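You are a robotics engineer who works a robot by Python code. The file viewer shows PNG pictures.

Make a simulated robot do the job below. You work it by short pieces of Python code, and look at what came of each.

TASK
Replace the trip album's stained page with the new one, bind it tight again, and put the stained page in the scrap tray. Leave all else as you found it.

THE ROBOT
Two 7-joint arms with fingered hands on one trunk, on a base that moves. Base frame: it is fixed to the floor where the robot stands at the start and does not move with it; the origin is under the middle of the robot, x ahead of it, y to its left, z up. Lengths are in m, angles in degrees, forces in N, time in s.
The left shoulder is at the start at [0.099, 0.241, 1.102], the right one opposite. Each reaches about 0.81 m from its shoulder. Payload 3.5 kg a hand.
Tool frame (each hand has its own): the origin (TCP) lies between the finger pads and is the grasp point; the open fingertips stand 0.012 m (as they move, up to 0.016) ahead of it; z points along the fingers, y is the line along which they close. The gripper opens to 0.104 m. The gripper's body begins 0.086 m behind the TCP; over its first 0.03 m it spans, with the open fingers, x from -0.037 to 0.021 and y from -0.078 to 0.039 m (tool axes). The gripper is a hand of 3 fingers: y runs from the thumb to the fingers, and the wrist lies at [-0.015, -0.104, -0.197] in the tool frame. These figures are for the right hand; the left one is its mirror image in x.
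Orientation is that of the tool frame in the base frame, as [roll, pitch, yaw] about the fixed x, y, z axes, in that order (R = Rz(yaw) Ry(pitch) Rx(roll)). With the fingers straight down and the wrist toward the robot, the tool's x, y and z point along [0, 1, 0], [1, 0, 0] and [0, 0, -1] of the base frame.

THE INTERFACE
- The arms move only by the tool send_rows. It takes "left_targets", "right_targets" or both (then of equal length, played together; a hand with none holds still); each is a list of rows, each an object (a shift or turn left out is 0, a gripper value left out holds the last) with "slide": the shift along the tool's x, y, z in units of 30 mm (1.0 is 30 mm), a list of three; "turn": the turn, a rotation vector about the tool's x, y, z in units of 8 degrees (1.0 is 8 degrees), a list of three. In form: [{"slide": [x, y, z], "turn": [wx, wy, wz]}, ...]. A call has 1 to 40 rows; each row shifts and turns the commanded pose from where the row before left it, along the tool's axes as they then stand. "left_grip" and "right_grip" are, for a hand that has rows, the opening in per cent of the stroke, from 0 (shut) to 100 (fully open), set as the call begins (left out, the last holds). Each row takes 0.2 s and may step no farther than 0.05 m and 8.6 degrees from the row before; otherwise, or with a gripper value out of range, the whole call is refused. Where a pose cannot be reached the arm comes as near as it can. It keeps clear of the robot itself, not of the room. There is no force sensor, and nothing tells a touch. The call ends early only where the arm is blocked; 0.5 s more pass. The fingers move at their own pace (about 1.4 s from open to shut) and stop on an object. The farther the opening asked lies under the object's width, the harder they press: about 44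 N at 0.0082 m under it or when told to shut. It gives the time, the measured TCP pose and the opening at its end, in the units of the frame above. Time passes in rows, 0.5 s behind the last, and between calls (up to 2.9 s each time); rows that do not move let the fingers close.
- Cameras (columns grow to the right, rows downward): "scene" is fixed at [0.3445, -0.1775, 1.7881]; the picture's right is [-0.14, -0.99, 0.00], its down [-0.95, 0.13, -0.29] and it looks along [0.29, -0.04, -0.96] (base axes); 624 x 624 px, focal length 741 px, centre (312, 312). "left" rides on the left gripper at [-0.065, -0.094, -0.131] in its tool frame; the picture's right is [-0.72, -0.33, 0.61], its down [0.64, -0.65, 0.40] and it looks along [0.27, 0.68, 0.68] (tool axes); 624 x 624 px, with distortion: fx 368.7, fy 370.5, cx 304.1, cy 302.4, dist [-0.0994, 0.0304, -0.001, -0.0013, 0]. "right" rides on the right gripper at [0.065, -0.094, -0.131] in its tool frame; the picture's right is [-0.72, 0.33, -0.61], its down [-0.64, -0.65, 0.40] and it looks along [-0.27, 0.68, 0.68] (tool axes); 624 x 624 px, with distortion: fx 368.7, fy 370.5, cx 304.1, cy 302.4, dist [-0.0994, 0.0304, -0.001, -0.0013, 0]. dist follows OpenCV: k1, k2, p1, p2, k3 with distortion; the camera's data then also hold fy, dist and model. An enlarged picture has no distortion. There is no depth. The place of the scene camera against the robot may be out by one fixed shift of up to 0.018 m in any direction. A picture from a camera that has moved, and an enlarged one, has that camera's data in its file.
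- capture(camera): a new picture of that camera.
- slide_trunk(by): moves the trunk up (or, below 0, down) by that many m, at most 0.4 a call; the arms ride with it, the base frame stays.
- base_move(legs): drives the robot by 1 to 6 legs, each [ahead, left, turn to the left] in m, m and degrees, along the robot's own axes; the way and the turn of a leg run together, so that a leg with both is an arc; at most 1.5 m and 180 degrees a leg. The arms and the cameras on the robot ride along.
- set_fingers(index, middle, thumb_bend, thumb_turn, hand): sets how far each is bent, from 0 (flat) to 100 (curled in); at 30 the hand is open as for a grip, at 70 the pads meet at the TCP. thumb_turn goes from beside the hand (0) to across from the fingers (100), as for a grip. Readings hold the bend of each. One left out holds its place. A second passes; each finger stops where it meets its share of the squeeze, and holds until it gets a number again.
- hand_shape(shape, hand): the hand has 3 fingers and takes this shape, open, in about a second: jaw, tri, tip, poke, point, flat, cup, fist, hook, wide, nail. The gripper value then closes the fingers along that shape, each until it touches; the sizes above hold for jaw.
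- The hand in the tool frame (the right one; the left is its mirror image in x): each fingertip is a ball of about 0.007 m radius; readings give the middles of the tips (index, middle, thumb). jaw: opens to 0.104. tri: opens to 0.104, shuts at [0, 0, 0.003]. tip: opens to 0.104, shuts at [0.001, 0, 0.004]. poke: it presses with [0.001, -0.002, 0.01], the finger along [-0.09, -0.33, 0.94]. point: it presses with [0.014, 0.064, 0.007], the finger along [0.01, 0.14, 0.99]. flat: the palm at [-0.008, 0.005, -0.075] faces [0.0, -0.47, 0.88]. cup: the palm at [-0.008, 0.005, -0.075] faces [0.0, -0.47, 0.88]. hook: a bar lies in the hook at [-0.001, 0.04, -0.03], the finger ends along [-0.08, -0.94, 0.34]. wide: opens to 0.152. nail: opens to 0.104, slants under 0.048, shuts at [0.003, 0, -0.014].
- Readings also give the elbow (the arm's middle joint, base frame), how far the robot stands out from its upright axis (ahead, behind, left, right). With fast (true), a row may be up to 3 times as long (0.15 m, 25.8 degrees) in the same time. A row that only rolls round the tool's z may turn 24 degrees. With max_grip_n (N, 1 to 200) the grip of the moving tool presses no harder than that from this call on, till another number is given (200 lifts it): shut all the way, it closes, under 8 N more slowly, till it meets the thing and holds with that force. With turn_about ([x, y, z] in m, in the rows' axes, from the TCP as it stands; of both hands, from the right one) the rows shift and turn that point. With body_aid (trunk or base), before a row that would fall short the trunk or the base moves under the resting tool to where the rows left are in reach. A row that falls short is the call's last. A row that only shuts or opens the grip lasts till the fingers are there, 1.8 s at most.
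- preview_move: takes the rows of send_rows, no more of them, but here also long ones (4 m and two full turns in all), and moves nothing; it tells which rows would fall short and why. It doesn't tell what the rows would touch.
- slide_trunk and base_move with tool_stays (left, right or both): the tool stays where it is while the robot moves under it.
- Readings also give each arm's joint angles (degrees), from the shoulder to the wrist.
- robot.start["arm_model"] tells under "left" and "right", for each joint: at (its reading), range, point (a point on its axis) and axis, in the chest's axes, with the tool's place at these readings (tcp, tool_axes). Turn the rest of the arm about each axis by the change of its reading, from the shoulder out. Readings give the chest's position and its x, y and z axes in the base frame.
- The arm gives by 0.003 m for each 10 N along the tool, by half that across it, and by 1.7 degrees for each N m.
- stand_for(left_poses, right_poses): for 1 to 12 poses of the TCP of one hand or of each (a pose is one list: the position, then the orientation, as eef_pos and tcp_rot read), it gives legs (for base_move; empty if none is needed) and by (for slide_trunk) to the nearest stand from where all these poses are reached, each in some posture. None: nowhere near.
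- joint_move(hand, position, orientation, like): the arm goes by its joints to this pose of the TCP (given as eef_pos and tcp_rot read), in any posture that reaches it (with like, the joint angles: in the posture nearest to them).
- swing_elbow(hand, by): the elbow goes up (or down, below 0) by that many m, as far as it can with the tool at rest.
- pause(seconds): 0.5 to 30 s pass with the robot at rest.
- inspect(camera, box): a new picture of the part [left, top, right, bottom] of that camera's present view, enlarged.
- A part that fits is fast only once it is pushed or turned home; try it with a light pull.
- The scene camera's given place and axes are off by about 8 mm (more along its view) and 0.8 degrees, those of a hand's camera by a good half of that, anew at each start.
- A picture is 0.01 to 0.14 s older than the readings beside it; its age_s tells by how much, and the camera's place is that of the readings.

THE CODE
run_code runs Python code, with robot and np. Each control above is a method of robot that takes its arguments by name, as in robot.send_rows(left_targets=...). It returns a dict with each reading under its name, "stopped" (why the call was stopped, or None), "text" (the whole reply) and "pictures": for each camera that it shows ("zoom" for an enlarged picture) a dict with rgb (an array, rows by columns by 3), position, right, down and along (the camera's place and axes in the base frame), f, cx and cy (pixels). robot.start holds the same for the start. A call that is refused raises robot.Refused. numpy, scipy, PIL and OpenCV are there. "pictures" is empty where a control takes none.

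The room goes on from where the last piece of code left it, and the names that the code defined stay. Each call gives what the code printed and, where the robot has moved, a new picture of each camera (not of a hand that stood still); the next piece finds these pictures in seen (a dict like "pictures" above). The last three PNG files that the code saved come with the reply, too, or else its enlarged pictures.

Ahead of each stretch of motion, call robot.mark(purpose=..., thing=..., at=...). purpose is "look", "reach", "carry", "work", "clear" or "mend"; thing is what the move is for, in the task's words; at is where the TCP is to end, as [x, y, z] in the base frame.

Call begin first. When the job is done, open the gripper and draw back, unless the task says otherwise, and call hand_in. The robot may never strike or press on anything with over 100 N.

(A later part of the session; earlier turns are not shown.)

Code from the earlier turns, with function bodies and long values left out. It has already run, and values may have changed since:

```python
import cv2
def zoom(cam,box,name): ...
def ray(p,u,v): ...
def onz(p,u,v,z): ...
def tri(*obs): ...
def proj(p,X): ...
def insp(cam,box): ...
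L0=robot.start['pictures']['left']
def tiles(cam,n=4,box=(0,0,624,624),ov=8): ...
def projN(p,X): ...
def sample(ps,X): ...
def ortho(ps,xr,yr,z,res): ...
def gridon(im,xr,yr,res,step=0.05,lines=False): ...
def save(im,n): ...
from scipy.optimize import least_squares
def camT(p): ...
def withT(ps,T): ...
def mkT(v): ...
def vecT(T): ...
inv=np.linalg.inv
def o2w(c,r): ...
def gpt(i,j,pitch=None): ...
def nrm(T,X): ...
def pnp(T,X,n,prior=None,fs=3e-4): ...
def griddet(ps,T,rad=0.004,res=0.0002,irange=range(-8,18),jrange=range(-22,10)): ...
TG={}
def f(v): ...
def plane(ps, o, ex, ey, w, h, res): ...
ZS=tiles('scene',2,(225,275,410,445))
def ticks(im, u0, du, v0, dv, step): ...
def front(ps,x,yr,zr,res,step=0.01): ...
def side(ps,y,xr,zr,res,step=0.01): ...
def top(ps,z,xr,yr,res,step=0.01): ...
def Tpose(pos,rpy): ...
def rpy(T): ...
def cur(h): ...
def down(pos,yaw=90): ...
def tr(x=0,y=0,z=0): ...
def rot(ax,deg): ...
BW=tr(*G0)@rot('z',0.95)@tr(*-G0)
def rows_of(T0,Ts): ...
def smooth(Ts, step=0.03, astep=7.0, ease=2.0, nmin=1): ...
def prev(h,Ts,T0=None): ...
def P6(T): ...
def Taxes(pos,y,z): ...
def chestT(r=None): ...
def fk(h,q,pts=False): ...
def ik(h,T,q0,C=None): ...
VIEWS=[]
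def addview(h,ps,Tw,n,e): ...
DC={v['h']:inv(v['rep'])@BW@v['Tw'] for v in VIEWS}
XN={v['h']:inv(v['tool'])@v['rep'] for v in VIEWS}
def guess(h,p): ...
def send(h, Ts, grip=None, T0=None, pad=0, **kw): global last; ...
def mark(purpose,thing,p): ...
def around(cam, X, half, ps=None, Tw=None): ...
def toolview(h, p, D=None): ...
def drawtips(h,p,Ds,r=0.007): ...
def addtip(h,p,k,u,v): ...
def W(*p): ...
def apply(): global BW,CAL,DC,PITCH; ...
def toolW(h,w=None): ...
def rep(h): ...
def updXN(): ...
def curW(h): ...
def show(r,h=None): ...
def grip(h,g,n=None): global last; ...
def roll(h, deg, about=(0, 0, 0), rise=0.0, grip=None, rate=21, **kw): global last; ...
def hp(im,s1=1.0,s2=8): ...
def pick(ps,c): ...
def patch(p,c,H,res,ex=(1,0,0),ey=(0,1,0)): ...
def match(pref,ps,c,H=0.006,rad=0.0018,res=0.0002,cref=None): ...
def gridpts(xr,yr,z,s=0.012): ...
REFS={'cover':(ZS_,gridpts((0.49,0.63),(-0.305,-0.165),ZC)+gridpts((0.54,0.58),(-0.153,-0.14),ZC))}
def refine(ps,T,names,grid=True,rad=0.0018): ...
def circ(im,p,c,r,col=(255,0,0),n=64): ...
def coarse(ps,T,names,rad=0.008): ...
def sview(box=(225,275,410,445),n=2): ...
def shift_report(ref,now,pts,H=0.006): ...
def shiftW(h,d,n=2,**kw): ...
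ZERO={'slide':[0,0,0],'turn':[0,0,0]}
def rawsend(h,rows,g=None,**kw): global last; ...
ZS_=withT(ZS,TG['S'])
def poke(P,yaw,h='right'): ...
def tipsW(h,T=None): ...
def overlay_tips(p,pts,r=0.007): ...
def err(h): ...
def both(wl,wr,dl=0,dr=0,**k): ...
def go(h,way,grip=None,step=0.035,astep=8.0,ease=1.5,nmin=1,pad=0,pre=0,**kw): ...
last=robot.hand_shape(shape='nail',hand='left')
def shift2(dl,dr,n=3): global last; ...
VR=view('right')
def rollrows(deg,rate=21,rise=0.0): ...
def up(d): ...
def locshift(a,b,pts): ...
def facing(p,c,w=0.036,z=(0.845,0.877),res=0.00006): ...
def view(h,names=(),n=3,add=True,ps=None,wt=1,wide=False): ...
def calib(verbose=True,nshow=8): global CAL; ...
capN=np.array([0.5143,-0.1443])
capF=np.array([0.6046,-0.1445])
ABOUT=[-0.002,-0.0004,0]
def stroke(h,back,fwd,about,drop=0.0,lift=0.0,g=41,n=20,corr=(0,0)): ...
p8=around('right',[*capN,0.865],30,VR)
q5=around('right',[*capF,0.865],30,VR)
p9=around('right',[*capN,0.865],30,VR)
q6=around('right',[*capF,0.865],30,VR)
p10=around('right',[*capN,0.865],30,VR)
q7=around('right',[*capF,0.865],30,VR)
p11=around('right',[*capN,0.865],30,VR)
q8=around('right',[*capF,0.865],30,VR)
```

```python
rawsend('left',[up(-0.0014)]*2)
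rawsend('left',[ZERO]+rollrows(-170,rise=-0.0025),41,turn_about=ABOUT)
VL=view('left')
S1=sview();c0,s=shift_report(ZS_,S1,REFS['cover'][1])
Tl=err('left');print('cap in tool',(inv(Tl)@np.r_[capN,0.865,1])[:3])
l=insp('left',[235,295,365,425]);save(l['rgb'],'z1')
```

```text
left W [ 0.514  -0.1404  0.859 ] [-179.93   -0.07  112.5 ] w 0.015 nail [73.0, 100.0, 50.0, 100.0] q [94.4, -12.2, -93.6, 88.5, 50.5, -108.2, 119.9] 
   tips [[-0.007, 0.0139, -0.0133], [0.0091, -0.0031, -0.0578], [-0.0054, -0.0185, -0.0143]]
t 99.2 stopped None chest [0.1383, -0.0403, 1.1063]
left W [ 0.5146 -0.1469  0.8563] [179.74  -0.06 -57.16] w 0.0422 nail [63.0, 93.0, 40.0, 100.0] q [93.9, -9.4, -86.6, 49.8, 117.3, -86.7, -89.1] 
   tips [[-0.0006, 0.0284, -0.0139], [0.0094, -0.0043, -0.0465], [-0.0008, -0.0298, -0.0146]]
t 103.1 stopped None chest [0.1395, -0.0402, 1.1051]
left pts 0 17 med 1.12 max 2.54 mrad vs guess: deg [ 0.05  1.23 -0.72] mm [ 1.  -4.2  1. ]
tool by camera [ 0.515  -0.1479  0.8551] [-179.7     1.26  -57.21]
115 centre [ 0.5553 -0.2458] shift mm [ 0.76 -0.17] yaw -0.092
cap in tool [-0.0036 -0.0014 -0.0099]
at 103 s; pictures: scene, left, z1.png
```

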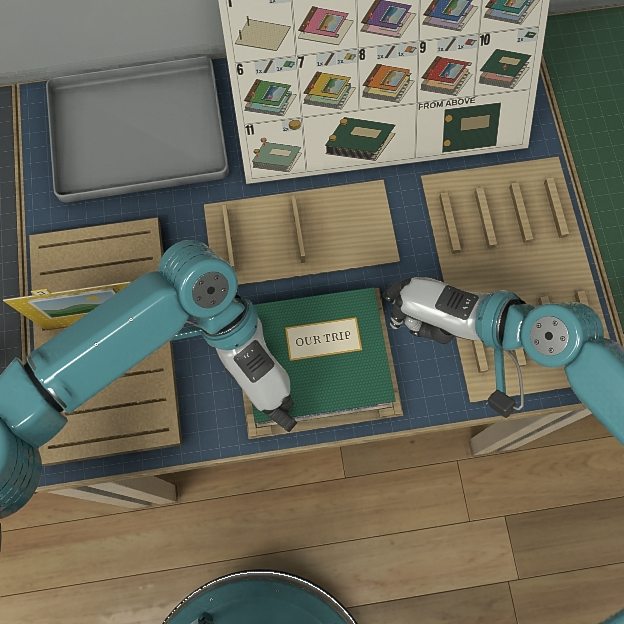

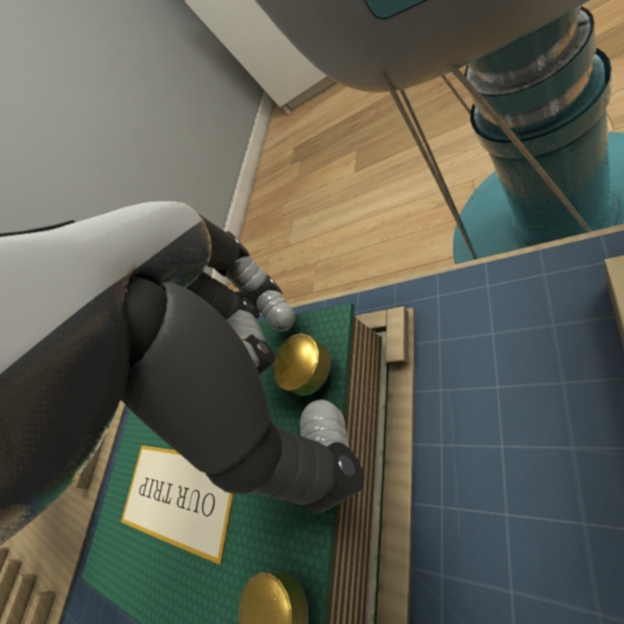

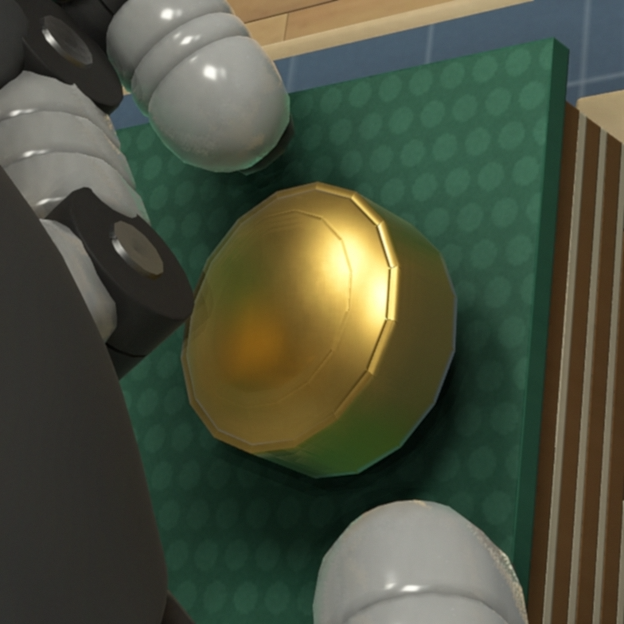

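```python
VIEWS.pop();VIEWS[-1]['wt']=0.4
def fwd(h,deg,about,rise,n=20):
    grip(h,0,n);rawsend(h,rollrows(deg,rise=rise),turn_about=about)
def back(h,deg,about,rise,g=41):
    rawsend(h,[ZERO]+rollrows(deg,rise=rise),g,turn_about=about)
ims=[]
fwd('left',170,ABOUT,0.003)
ims.append(facing(around('right',[*capN,0.865],30,VR),capN,z=(0.847,0.879)))
back('left',-170,ABOUT,-0.0026)
fwd('left',170,ABOUT,0.0035)
ims.append(facing(around('right',[*capN,0.865],30,VR),capN,z=(0.847,0.879)))
save(np.hstack(ims),'z1')
```

```text
left W [ 0.515  -0.1465  0.8563] [179.79  -0.03 -57.14] w 0.0174 nail [72.0, 97.0, 50.0, 100.0] q [93.9, -9.4, -86.6, 49.7, 117.3, -86.7, -89.2] 
   tips [[-0.0028, 0.0162, -0.0128], [0.0092, -0.0041, -0.0528], [-0.0015, -0.0182, -0.0148]]
t 105.0 stopped None chest [0.1395, -0.0401, 1.1051]
left W [ 0.5146 -0.1411  0.8587] [-179.98    0.29  112.79] w 0.0159 nail [73.0, 100.0, 50.0, 100.0] q [92.6, -12.2, -92.3, 88.6, 48.2, -109.5, 119.2] 
   tips [[-0.0031, 0.0148, -0.0132], [0.0091, -0.0027, -0.0588], [-0.0014, -0.0173, -0.015]]
t 107.7 stopped None chest [0.1402, -0.0397, 1.1056]
left W [ 0.5152 -0.1459  0.8571] [179.58  -0.19 -57.29] w 0.0433 nail [63.0, 93.0, 41.0, 100.0] q [92.1, -9.6, -83.2, 49.4, 113.7, -88.3, -88.8] 
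   tips [[-0.0008, 0.0275, -0.0146], [0.0091, -0.0037, -0.0469], [-0.0014, -0.0288, -0.0145]]
t 111.3 stopped None chest [0.1401, -0.0395, 1.1053]
left W [ 0.5154 -0.146   0.8563] [-179.98   -0.15  -57.15] w 0.0184 nail [72.0, 97.0, 50.0, 100.0] q [92.3, -9.8, -83.3, 49.3, 113.5, -88.2, -88.6] 
   tips [[-0.0017, 0.0159, -0.0137], [0.0092, -0.0037, -0.0531], [-0.0023, -0.0175, -0.0154]]
t 113.2 stopped None chest [0.1399, -0.0396, 1.1053]
left W [ 0.5145 -0.142   0.8593] [179.82   0.12 112.61] w 0.0165 nail [73.0, 100.0, 50.0, 100.0] q [94.3, -12.3, -93.2, 88.6, 50.0, -108.8, 120.0] 
   tips [[-0.0031, 0.015, -0.014], [0.0093, -0.0032, -0.0591], [-0.0032, -0.0163, -0.0147]]
t 115.8 stopped None chest [0.1395, -0.0397, 1.1049]
at 116 s; pictures: scene, left, z1.png
```

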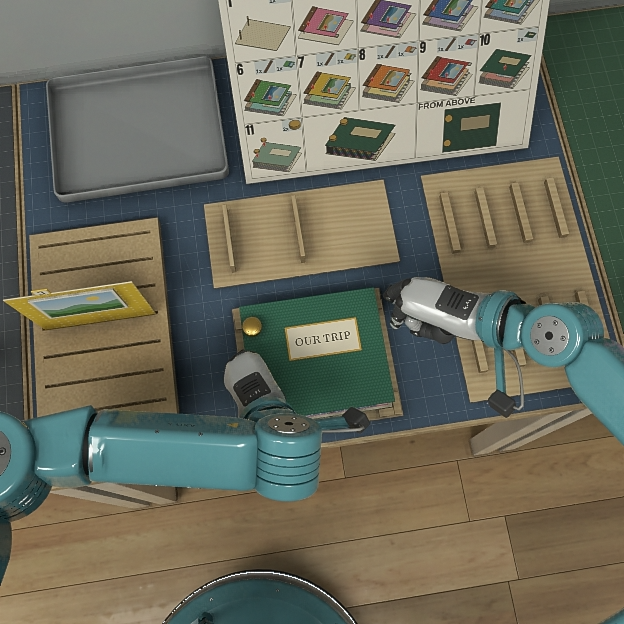

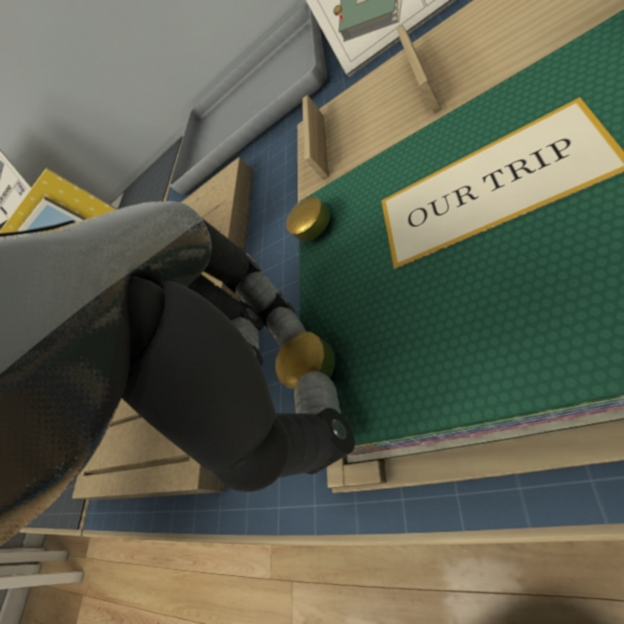

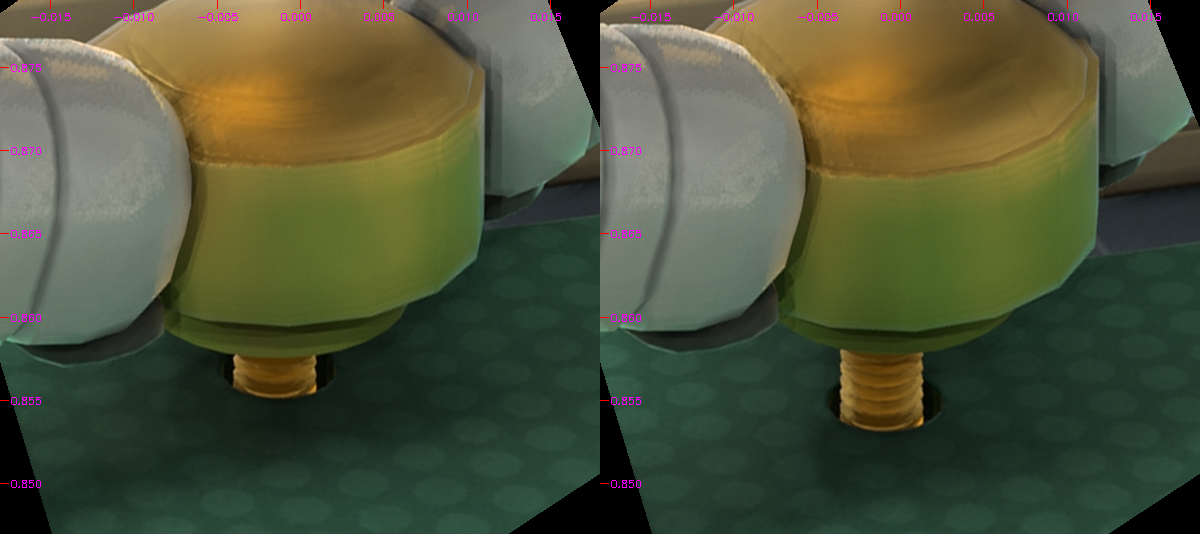

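```python
T0=curW('left');RESTN=np.array([0.515,-0.080])
def pinch_at(c,z,yaw,a=(-0.0025,-0.0004)): return down([*c,z],yaw)@tr(-a[0],-a[1],0)
tgt=pinch_at(RESTN,T0[2,3]-0.0485,92)
mark('carry','near cap to the mat',tgt)
go('left',[tr(0,0,0.016)@T0,pinch_at([0.515,-0.112],T0[2,3]+0.02,102),pinch_at(RESTN,T0[2,3]-0.005,93),tgt],step=0.018,ease=2)
VL=view('left')
p=around('left',[*RESTN,0.818],60,VL);q=around('right',[*capN,0.86],30,VR)
save(np.hstack([p['rgb'],q['rgb']]),'z1');save(facing(q,capN),'z2')
```

```text
10 rows
left W [ 0.5154 -0.0769  0.8126] [-179.86   -0.12   92.07] w 0.0165 nail [73.0, 100.0, 50.0, 100.0] q [92.3, 6.2, -100.7, 108.3, 41.2, -93.9, 108.2] 
   tips [[-0.0031, 0.015, -0.014], [0.0093, -0.0032, -0.0591], [-0.0013, -0.0173, -0.0153]]
t 118.1 stopped None chest [0.1387, -0.0395, 1.1069]
left pts 0 38 med 0.49 max 1.63 mrad vs guess: deg [-0.01  0.15 -0.03] mm [ 0.2  0.3 -0.3]
tool by camera [ 0.5155 -0.077   0.8119] [-179.77   -0.01   92.04]
at 118 s; pictures: scene, left, z1.png, z2.png
```

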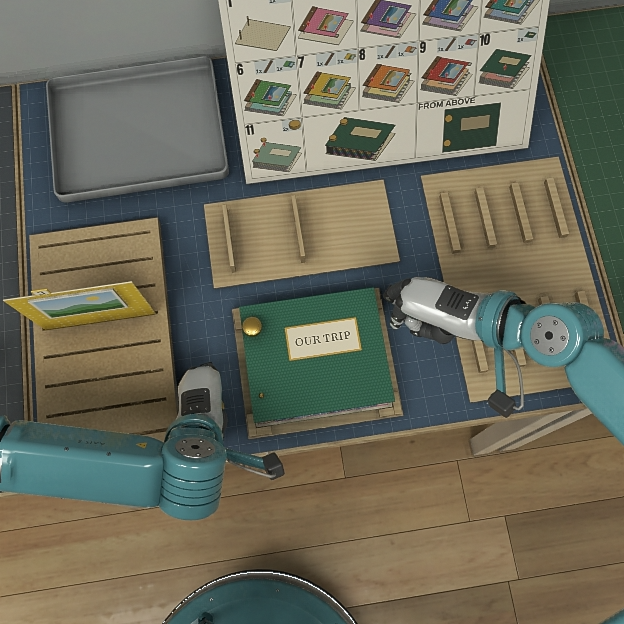

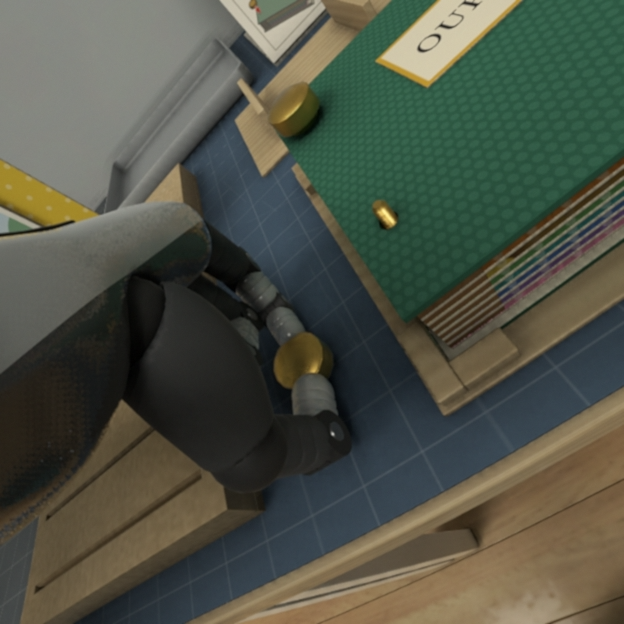

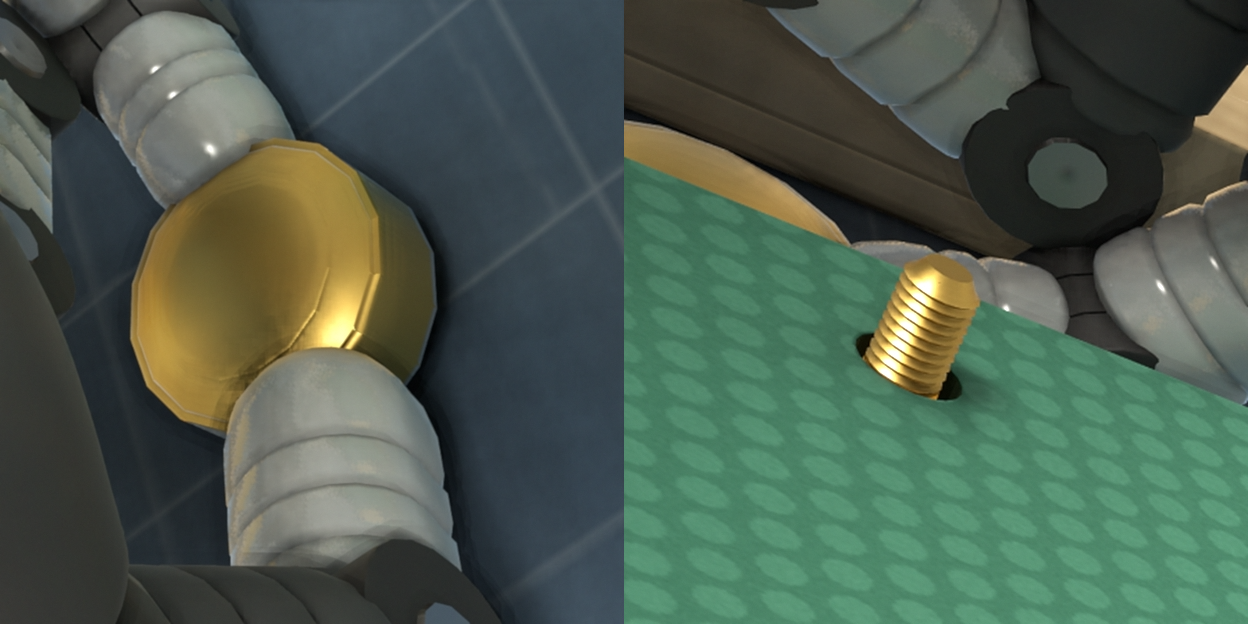

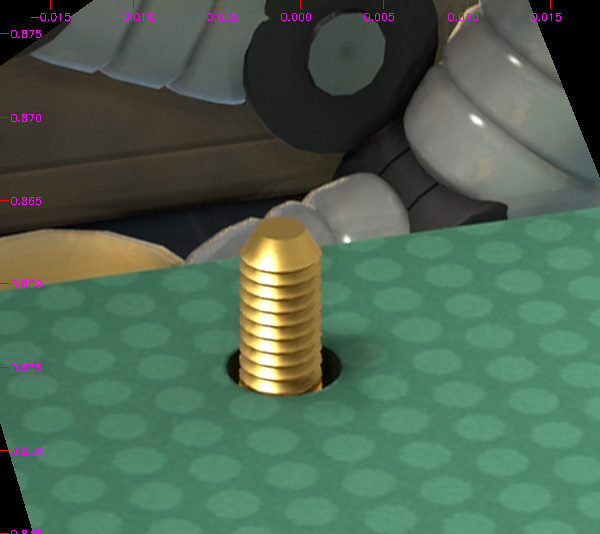

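```python
def fitcircle3d(p,uv,r,c0,normal=(0,0,1),free_n=False):
    def f(v):
        n=np.array([v[3],v[4],1.0]) if free_n else np.array(normal,float);n/=np.linalg.norm(n);res=[]
        for u,w in uv:
            o,d=ray(p,u,w);X=o+d*((v[:3]-o)@n)/(d@n);res.append((np.linalg.norm(X-v[:3])-r)*1e3)
        return np.r_[res,v[3:]*0.01]
    s=least_squares(f,np.r_[c0,0,0],x_scale=1e-3);return s.x,s.fun[:-2].round(2)
print(fitcircle3d(p,[(284,139),(324,146),(357,174),(377,219),(380,275),(360,334),(184,421),(147,388),(131,336),(133,279),(156,221)],0.0124,[0.515,-0.08,0.828]))
print(fitcircle3d(p,[(284,139),(324,146),(357,174),(377,219),(380,275),(360,334),(184,421),(147,388),(131,336),(133,279),(156,221)],0.0124,[0.515,-0.08,0.828],free_n=True))
```

```text
(array([ 0.511 , -0.0826,  0.8318,  0.    ,  0.    ]), array([-0.51, -0.29, -0.12,  0.13,  0.41,  0.21, -0.58, -0.21,  0.03,  0.42,  0.41]))
(array([ 0.5144, -0.0803,  0.8275, -0.0362, -0.073 ]), array([-0.09,  0.08, -0.  , -0.04,  0.07, -0.06,  0.01,  0.07, -0.12,  0.02,  0.05]))
at 118 s; pictures: none, as the robot has not moved
```

```python
rawsend('left',[up(-0.0016)]*2)
mark('clear','near cap',[*RESTN,0.85])
grip('left',42)
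q=np.array([100,25,-95,105,55,-105,120.])
for y in (30,40,50,70,100,140,180,210,230,240,250,260):
    q,e,ea,m=ik('right',BW@down([*capF,0.869],y),q);print('far',y,q.round(0),round(e,1),round(m))
LOBS=poke([0.565,0.035,0.885],35,'left')
print(ik('left',BW@LOBS,np.array(last['left_joint angles'])))
Tc=LOBS@XN['left']@DC['left'];print(Tc[:3,3]);f=withT(L0,Tc)
for X in ([*capN,0.86],[*capF,0.86],[0.477,-0.21,0.85],[0.641,-0.21,0.85]): print(proj(f,X))
save(insp('left',[225,285,375,435])['rgb'],'z1')
```

```text
left W [ 0.5151 -0.0774  0.8099] [-179.79   -0.11   92.  ] w 0.0165 nail [73.0, 100.0, 50.0, 100.0] q [91.9, 6.2, -100.9, 108.2, 40.8, -93.7, 108.3] 
   tips [[-0.0031, 0.015, -0.014], [0.0093, -0.0032, -0.0591], [-0.0013, -0.0173, -0.0153]]
t 118.8 stopped None chest [0.1386, -0.0394, 1.1069]
left W [ 0.5151 -0.0774  0.8096] [-179.79   -0.11   91.99] w 0.0433 nail [62.0, 93.0, 41.0, 100.0] q [91.9, 6.2, -100.9, 108.1, 40.8, -93.7, 108.3] 
   tips [[-0.0002, 0.0284, -0.0131], [0.0088, -0.0038, -0.0472], [-0.0008, -0.03, -0.015]]
t 120.4 stopped None chest [0.1386, -0.0394, 1.1069]
far 30 [ 112.   12. -110.   92.   74.  -99.  138.] 0.0 16
far 40 [ 113.   14. -112.   97.   70.  -95.  132.] 0.0 20
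far 50 [ 112.   18. -110.  102.   64.  -92.  125.] 0.0 23
far 70 [ 107.   26. -104.  109.   54.  -86.  107.] 0.0 29
far 100 [ 99.  37. -94. 113.  49. -71.  72.] 0.0 31
far 140 [ 89.  42. -81. 104.  73. -56.  11.] 0.0 40
far 180 [ 84.  34. -69.  83. 100. -72. -48.] 0.0 43
far 210 [ 90.  23. -74.  63. 111. -89. -82.] 0.0 26
far 230 [  95.   15.  -82.   49.  116.  -99. -104.] 0.0 16
far 240 [  97.   10.  -87.   42.  118. -104. -115.] 0.0 11
far 250 [  98.    5.  -91.   35.  117. -109. -127.] 0.0 6
far 260 [  99.    0.  -93.   29.  115. -114. -138.] 0.0 1
(array([ 84.8787,  53.4117, -82.2452, 118.6223,  68.0233, -33.1886,  17.5215]), np.float64(0.0001799388743435169), np.float64(0.00010263815763334544), np.float64(25.377658665293836))
[0.4466 0.1134 0.9896]
[479.602  181.2107]
[375.9536 224.636 ]
[535.7044 129.0052]
[367.2048 207.0283]
at 120 s; pictures: scene, left, z1.png
```

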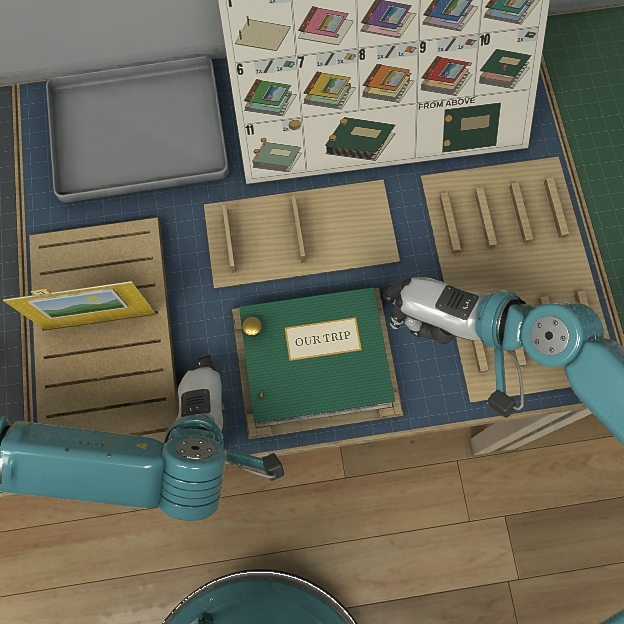

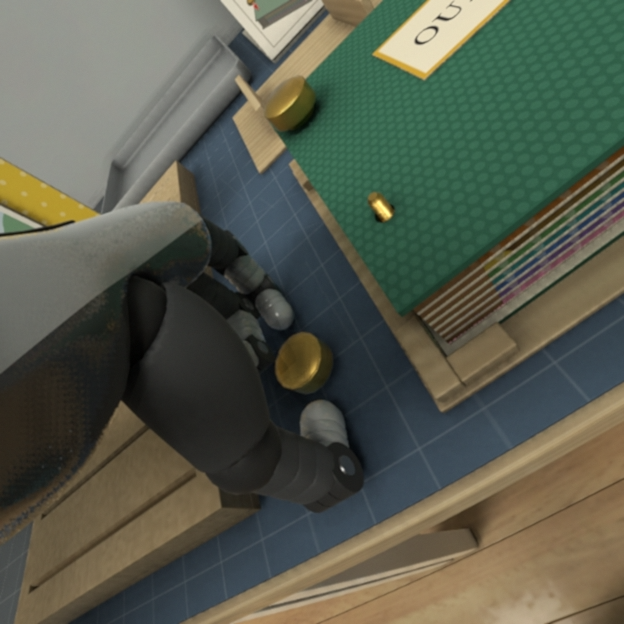

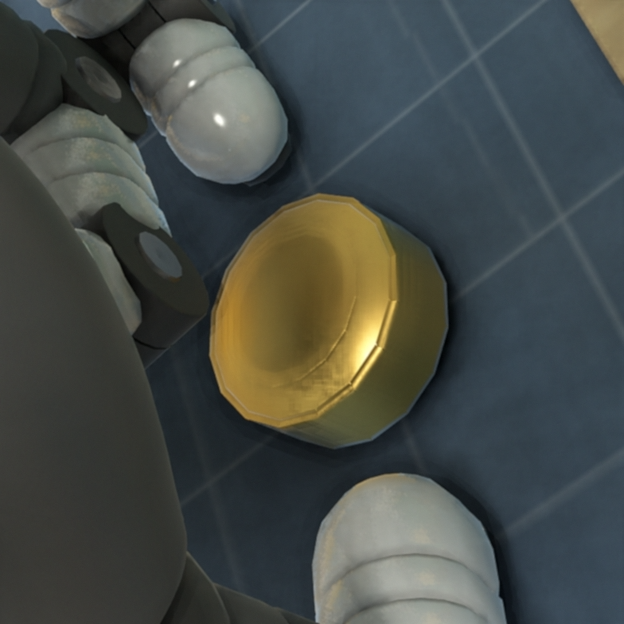

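```python
LOBS=poke([0.565,0.05,0.885],35,'left')
mark('reach','far cap',[*capF,0.869])
last=robot.hand_shape(shape='tri',hand='right')
Tl=err('left')
a,b,ra,rb=both([tr(0,0.003,0.045)@Tl,tr(0.01,0.05,0.08)@Tl@rot('z',20),LOBS],[down([0.595,-0.22,0.915],80),down([*capF,0.897],40)],dr=2,step=0.03,astep=8.2,ease=1.5)
print(len(a),robot.preview_move(left_targets=ra,right_targets=rb)['text'])
last=robot.send_rows(left_targets=ra,right_targets=rb,right_grip=42);show(last)
VL=view('left');VR=view('right')
S1=sview();c0,s=shift_report(ZS_,S1,REFS['cover'][1])
tr_=tipsW('right')
p=around('left',[*capF,0.878],40,VL);q=around('right',[*capF,0.878],80,VR)
save(np.hstack([overlay_tips(p,tr_),overlay_tips(q,tr_)]),'z1')
```

```text
17 every row is in reach
left fingertips at the last pose, as now bent (base frame): [[0.58, 0.035, 0.905], [0.565, 0.076, 0.924], [0.546, 0.079, 0.886]]
right fingertips at the last pose, as now bent (base frame): [[0.65, -0.178, 0.88], [0.641, -0.193, 0.88], [0.57, -0.098, 0.883]]
left W [0.5636 0.0529 0.8939] [160.58   5.25  34.18] w 0.0433 nail [62.0, 93.0, 41.0, 100.0] q [104.7, 55.5, -106.6, 119.2, 69.3, -20.5, 22.9] 
   tips [[-0.0002, 0.0284, -0.0131], [0.0093, -0.0043, -0.0462], [-0.0008, -0.03, -0.015]]
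right W [ 0.6026 -0.145   0.8956] [-179.7     0.26   40.33] w 0.0424 tri [53.0, 53.0, 54.0, 100.0] q [114.0, 15.5, -107.1, 97.9, 70.9, -98.7, 130.0] 
   tips [[0.0081, 0.0288, 0.0036], [-0.0097, 0.0291, 0.0043], [-0.0001, -0.0286, 0.0027]]
t 125.5 stopped None chest [0.1387, -0.0395, 1.1065]
left pts 0 40 med 0.29 max 1.51 mrad vs guess: deg [-0.05 -0.01  0.1 ] mm [-0.9  0.   0. ]
tool by camera [0.5628 0.0531 0.8939] [160.64   5.16  34.18]
right pts 0 52 med 0.49 max 1.57 mrad vs guess: deg [0.04 0.08 0.08] mm [-0.1  0.9  0.1]
tool by camera [ 0.6025 -0.1443  0.8959] [-179.8     0.25   40.27]
31 centre [ 0.5256 -0.2353] shift mm [0.83 0.47] yaw -0.084
at 126 s; pictures: scene, right, left, z1.png
```

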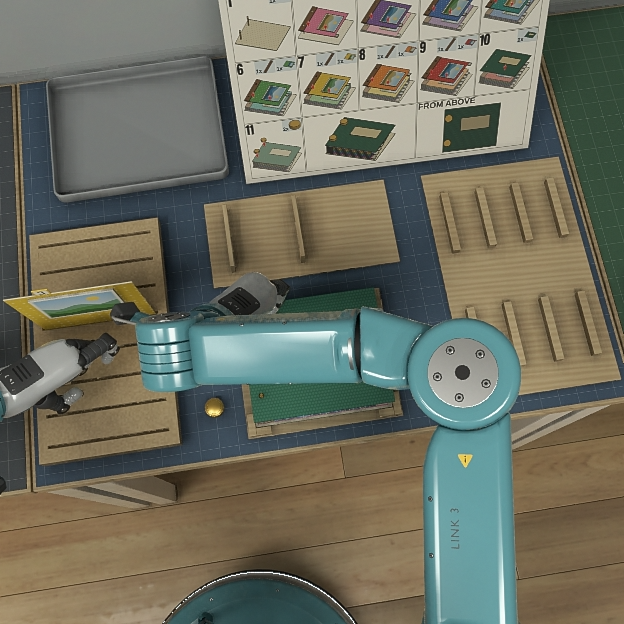

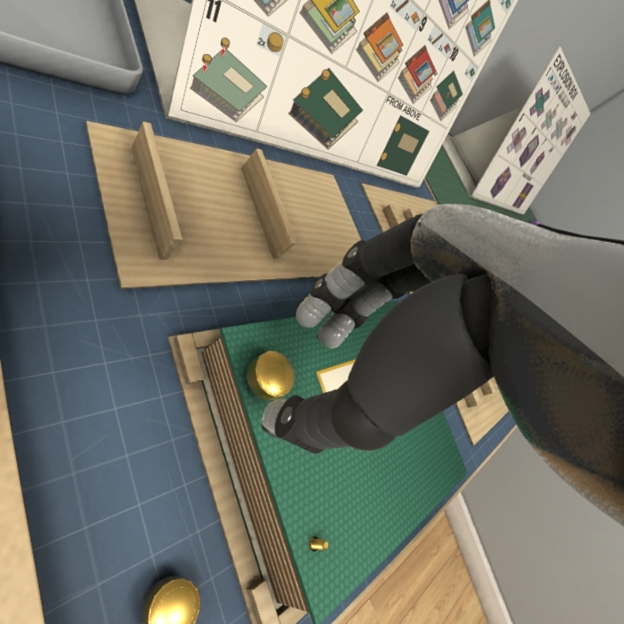

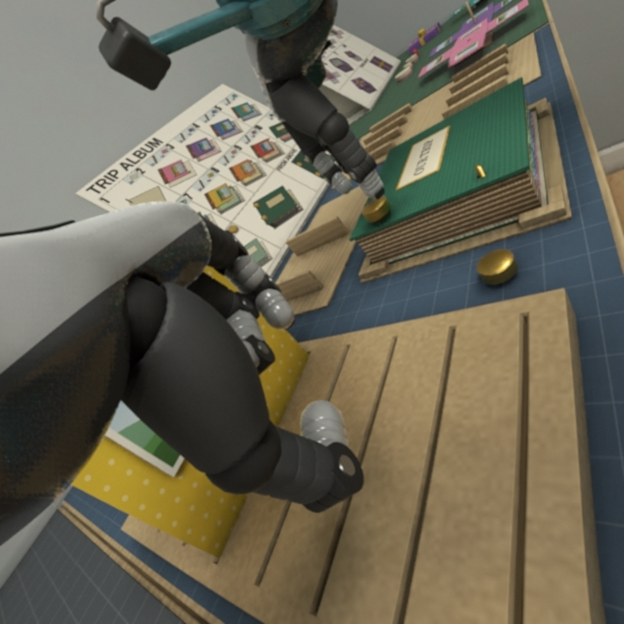

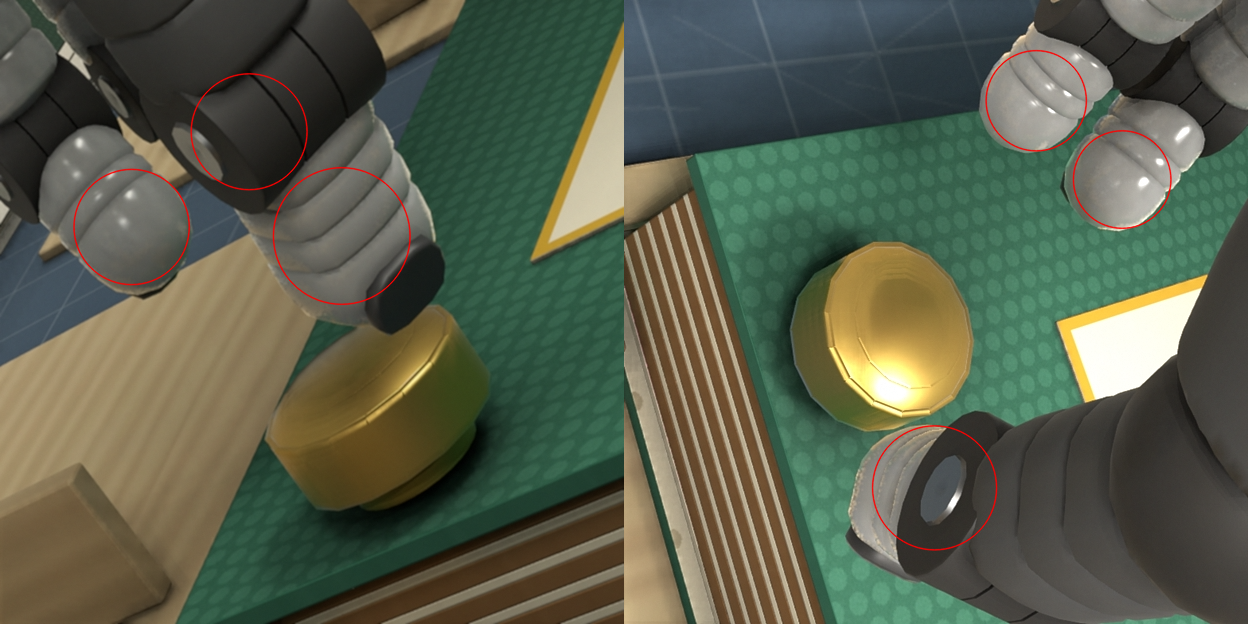

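```python
updXN();calib(nshow=3);apply()
VL=withT(VL,VIEWS[-2]['Tw']);VR=withT(VR,VIEWS[-1]['Tw']);ZS_=withT(ZS,TG['S'])
for w in VIEWS:
    if w['h']=='right' and 9<w['t']<18: print(w['t'],(inv(toolW('right',w))@np.r_[capN,0.864,1])[:3])
im=top(VR,0.8686,(0.49,0.63),(-0.165,-0.125),0.0001,0.005);im2=top(VR,0.8628,(0.49,0.63),(-0.165,-0.125),0.0001,0.005)
cv2.circle(im,(int((-0.125-capF[1])/1e-4),int((0.63-capF[0])/1e-4)),125,(255,0,0),1);cv2.circle(im2,(int((-0.125-capN[1])/1e-4),int((0.63-capN[0])/1e-4)),15,(255,0,0),1)
save(np.hstack([im[:500],im2[900:1400]]),'z1');print(err('right')[:3,3])
```

```text
yaw 0.90 tilt [ 0.01 -0.02] t [  5.8   2.2 -10.5]
right [-0.34  0.3  -0.04] [-5.7  3.2 -6. ] +- [0.5 0.4 0.4]
left [ 0.33 -0.31 -0.35] [-0.1  2.   3.9] +- [0.5 0.5 0.4]
[[ 0.02  0.11 -0.04 -0.06  0.3   0.34]
 [-0.   -0.03  0.02  0.09  0.26 -0.06]
 [ 0.03  0.09  0.05 -0.54 -0.19 -0.26]]
9.4 [0.0004 0.0017 0.007 ]
12.2 [-0.0001  0.0019  0.0067]
17.5 [0.0011 0.0001 0.0067]
[ 0.6026 -0.1442  0.8955]
at 126 s; pictures: z1.png
```

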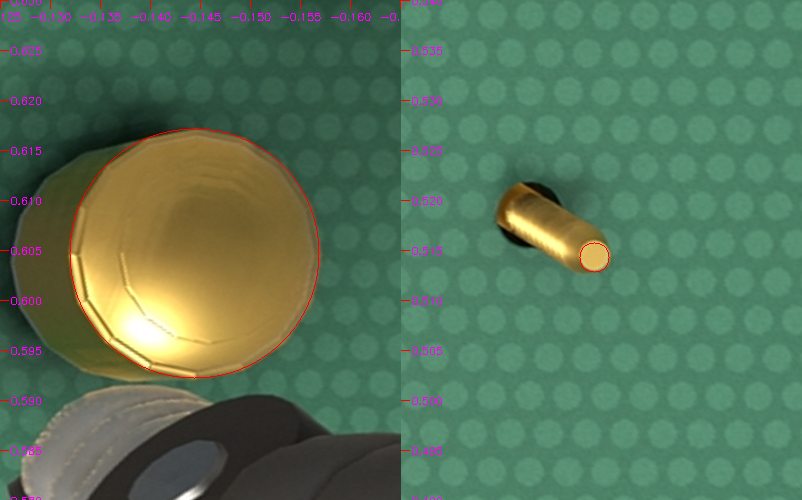

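```python
AR=[0,0.001,0]
def tri_at(c,z,yaw): return down([*c,z],yaw)@tr(-AR[0],-AR[1],0)
go('right',[tri_at(capF,0.8686,40)],step=0.012)
mark('work','far cap: unscrew',[*capF,0.869])
grip('right',0,30)
def look_far(): return facing(around('left',[*capF,0.865],26,VL),capF,z=(0.847,0.879))
i0=look_far();r0=insp('right',[245,305,355,415])
rawsend('right',rollrows(200,rise=0.0004),turn_about=AR)
i1=look_far();r1=insp('right',[245,305,355,415])
save(np.hstack([i0,i1]),'z1');save(np.hstack([r0['rgb'],r1['rgb']]),'z2')
```

```text
4 rows
right W [ 0.6026 -0.144   0.8682] [179.82   0.03  40.01] w 0.0424 tri [53.0, 53.0, 54.0, 100.0] q [110.9, 14.9, -108.7, 97.1, 67.9, -97.3, 131.9] 
   tips [[0.0081, 0.0288, 0.0036], [-0.0097, 0.0291, 0.0043], [-0.0001, -0.0286, 0.0027]]
t 126.7 stopped None chest [0.1387, -0.0395, 1.1065]
right W [ 0.604  -0.1449  0.8674] [179.81  -0.03  39.97] w 0.0158 tri [65.0, 64.0, 64.0, 100.0] q [110.9, 14.8, -108.7, 97.1, 67.8, -97.3, 131.9] 
   tips [[0.0082, 0.0136, 0.0042], [-0.0098, 0.014, 0.0045], [0.0005, -0.0162, 0.0018]]
t 128.3 stopped None chest [0.1389, -0.0392, 1.1065]
right W [ 0.6069 -0.1449  0.868 ] [ 179.67    0.39 -120.08] w 0.0134 tri [64.0, 66.0, 64.0, 100.0] q [99.7, 10.0, -95.4, 41.6, 125.3, -101.7, -117.6] 
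   tips [[0.0095, 0.0155, 0.0036], [-0.0108, 0.0126, 0.0048], [-0.0015, -0.0143, 0.0027]]
t 131.1 stopped None chest [0.1388, -0.0396, 1.1069]
at 131 s; pictures: scene, right, z1.png, z2.png
```

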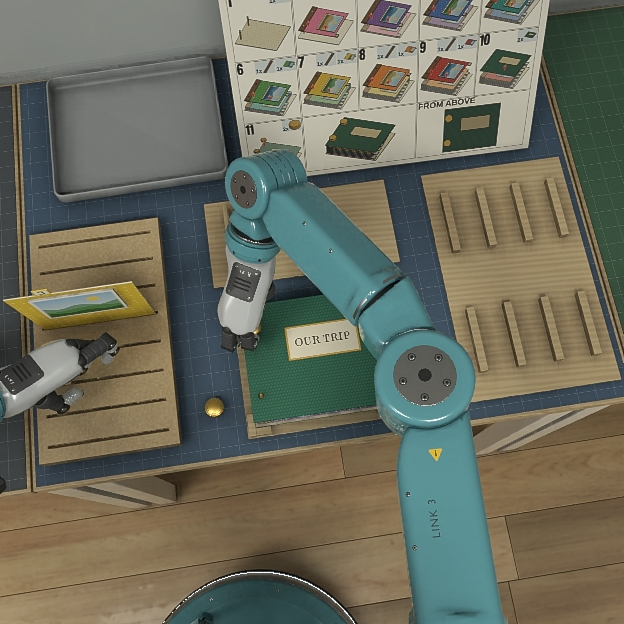

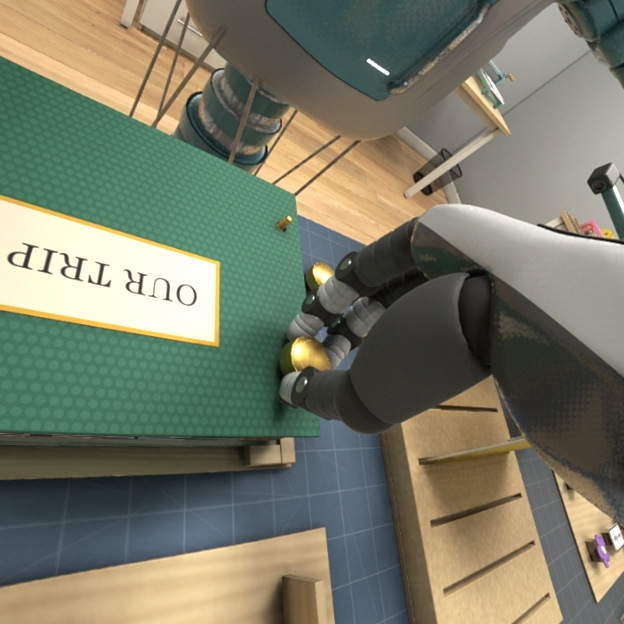

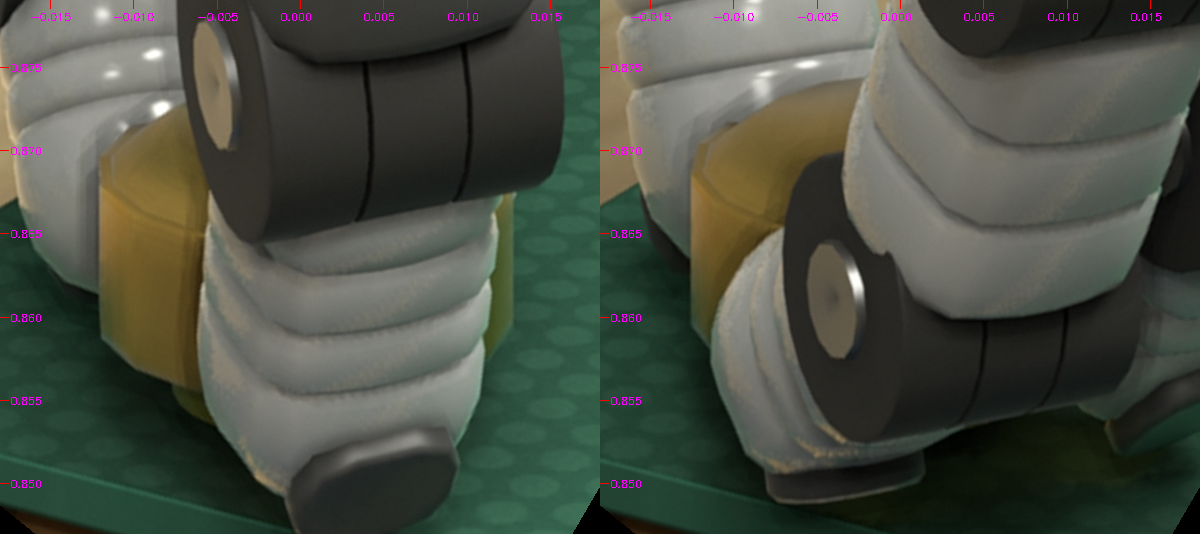

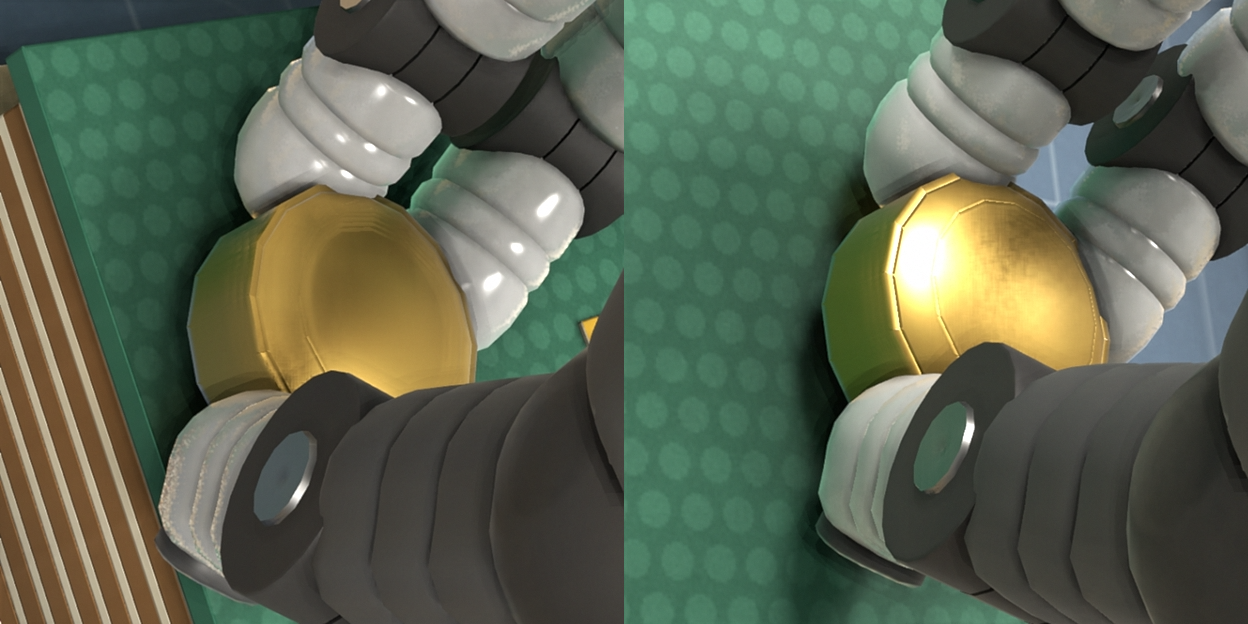

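```python
QUIET=False
_show=show
def show(r,h=None):
    if not QUIET or r['stopped'] or 'short' in r['text']: _show(r,h)
QUIET=True
for k in range(6):
    back('right',-200,AR,0.0,36)
    fwd('right',200,AR,0.00044,18)
    T=curW('right');print(k,T[:3,3],rpy(T).round(1),last['right_width'],last['right_fingertips'],last['right_joint angles'])
    if last['stopped'] or not 0.011<last['right_width']<0.022: break
QUIET=False
r1=insp('right',[245,305,355,415]);save(np.hstack([r1['rgb'],around('left',[*capF,0.865],40,VL)['rgb']]),'z1')
```

```text
0 [ 0.605  -0.1438  0.8679] [ 179.9   -0.2 -119.9] 0.0166 [[0.0091, 0.0153, 0.004], [-0.0084, 0.0127, 0.0028], [0.0003, -0.016, 0.0022]] [100.1, 10.1, -95.7, 42.6, 125.5, -101.6, -116.8]
1 [ 0.6039 -0.1475  0.8678] [ 180.   -0. -120.] 0.0139 [[0.0098, 0.0115, 0.0039], [-0.0089, 0.0149, 0.004], [0.0021, -0.0153, 0.0029]] [99.8, 10.6, -95.5, 43.0, 125.1, -101.4, -116.8]
2 [ 0.6059 -0.1448  0.8686] [-180.     0.1 -120.4] 0.0159 [[0.0088, 0.0162, 0.0042], [-0.0104, 0.0135, 0.0036], [0.0016, -0.0153, 0.0023]] [99.0, 10.0, -93.9, 41.7, 123.7, -102.0, -116.8]
3 [ 0.6038 -0.1449  0.869 ] [ 180.     0.3 -119.9] 0.0149 [[0.0105, 0.0139, 0.0035], [-0.0099, 0.0154, 0.0042], [0.0016, -0.0157, 0.0029]] [100.1, 10.7, -95.7, 43.2, 125.6, -101.3, -117.0]
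4 [ 0.6056 -0.1449  0.8677] [ 179.9    0.3 -120.1] 0.0152 [[0.0095, 0.0143, 0.0046], [-0.0096, 0.0123, 0.0031], [0.0011, -0.0149, 0.0027]] [99.4, 10.3, -94.5, 42.4, 124.4, -101.7, -116.8]
5 [ 0.6053 -0.1454  0.8688] [ 179.7    0.4 -120.1] 0.0151 [[0.0089, 0.0147, 0.0042], [-0.0097, 0.0138, 0.0034], [0.0008, -0.0155, 0.0017]] [99.8, 10.5, -95.5, 42.7, 125.5, -101.3, -117.1]
at 182 s; pictures: scene, z1.png
```

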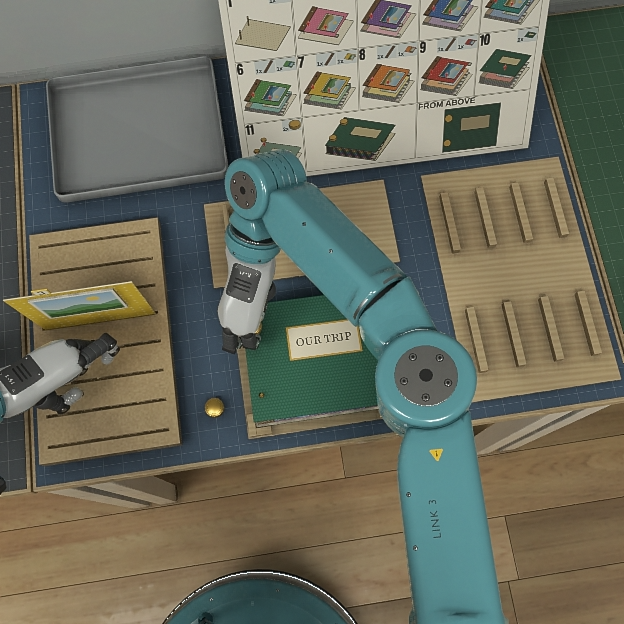

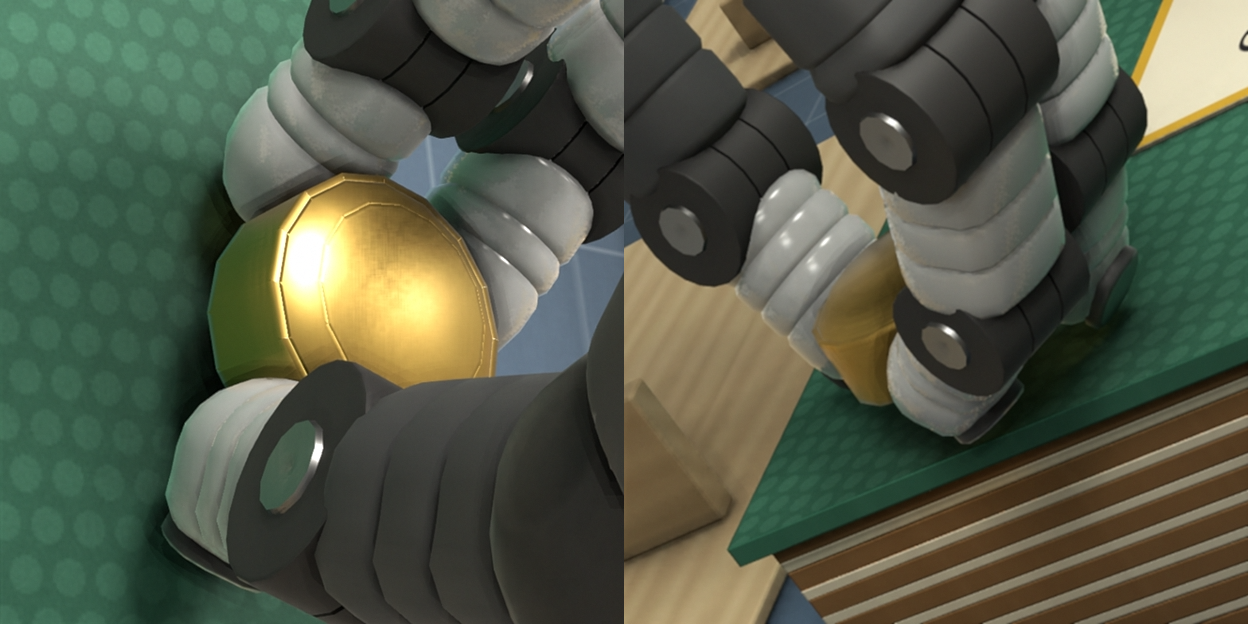

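```python
for v in (0,0.004,0.014):
    print(v,robot.preview_move(right_targets=[{'slide':[0,0,-v],'turn':[0,0,0]}]*40)['right fingertips at the last pose, as now bent (base frame)'])
back('right',-200,AR,0.003,36)
e0=around('left',[*capF,0.86],40,VL)
fwd('right',200,AR,0.0,18)
e1=around('left',[*capF,0.86],40,VL)
rawsend('right',[up(0.0021)]*2)
e2=around('left',[*capF,0.86],40,VL)
save(np.hstack([e0['rgb'],e1['rgb'],e2['rgb']]),'z1')
```

```text
0 [[0.595, -0.145, 0.853], [0.604, -0.128, 0.854], [0.624, -0.152, 0.856]]
0.004 [[0.595, -0.145, 0.857], [0.604, -0.128, 0.858], [0.624, -0.152, 0.86]]
0.014 [[0.595, -0.145, 0.869], [0.604, -0.128, 0.87], [0.624, -0.152, 0.872]]
right W [ 0.6046 -0.1441  0.8711] [179.53   0.04  39.66] w 0.0388 tri [56.0, 56.0, 55.0, 100.0] q [112.1, 14.2, -110.2, 96.8, 69.2, -96.3, 132.5] 
   tips [[0.0093, 0.0268, 0.004], [-0.0092, 0.026, 0.0046], [0.0001, -0.0271, 0.0027]]
t 186.3 stopped None chest [0.1397, -0.041, 1.1073]
right W [ 0.6038 -0.1444  0.8708] [179.59   0.1   39.8 ] w 0.0177 tri [64.0, 64.0, 63.0, 100.0] q [112.1, 14.2, -110.2, 96.9, 69.1, -96.3, 132.4] 
   tips [[0.0096, 0.0147, 0.004], [-0.0101, 0.0152, 0.0029], [0.0009, -0.0159, 0.0023]]
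t 188.1 stopped None chest [0.1397, -0.0409, 1.1073]
right W [ 0.6052 -0.1449  0.871 ] [-179.93    0.1  -120.07] w 0.0167 tri [65.0, 64.0, 63.0, 100.0] q [100.2, 10.4, -95.5, 42.8, 125.4, -101.5, -116.8] 
   tips [[0.0092, 0.0142, 0.0045], [-0.0091, 0.0158, 0.0042], [0.0002, -0.0153, 0.0018]]
t 191.0 stopped None chest [0.1384, -0.0397, 1.1069]
right W [ 0.6063 -0.1441  0.8744] [-179.89   -0.03 -120.25] w 0.0181 tri [65.0, 64.0, 63.0, 100.0] q [100.4, 10.2, -95.4, 42.5, 125.4, -101.9, -116.5] 
   tips [[0.0091, 0.014, 0.0032], [-0.0091, 0.0158, 0.0042], [0.0, -0.016, 0.0015]]
t 192.0 stopped None chest [0.1386, -0.0396, 1.1068]
at 192 s; pictures: scene, right, z1.png
```

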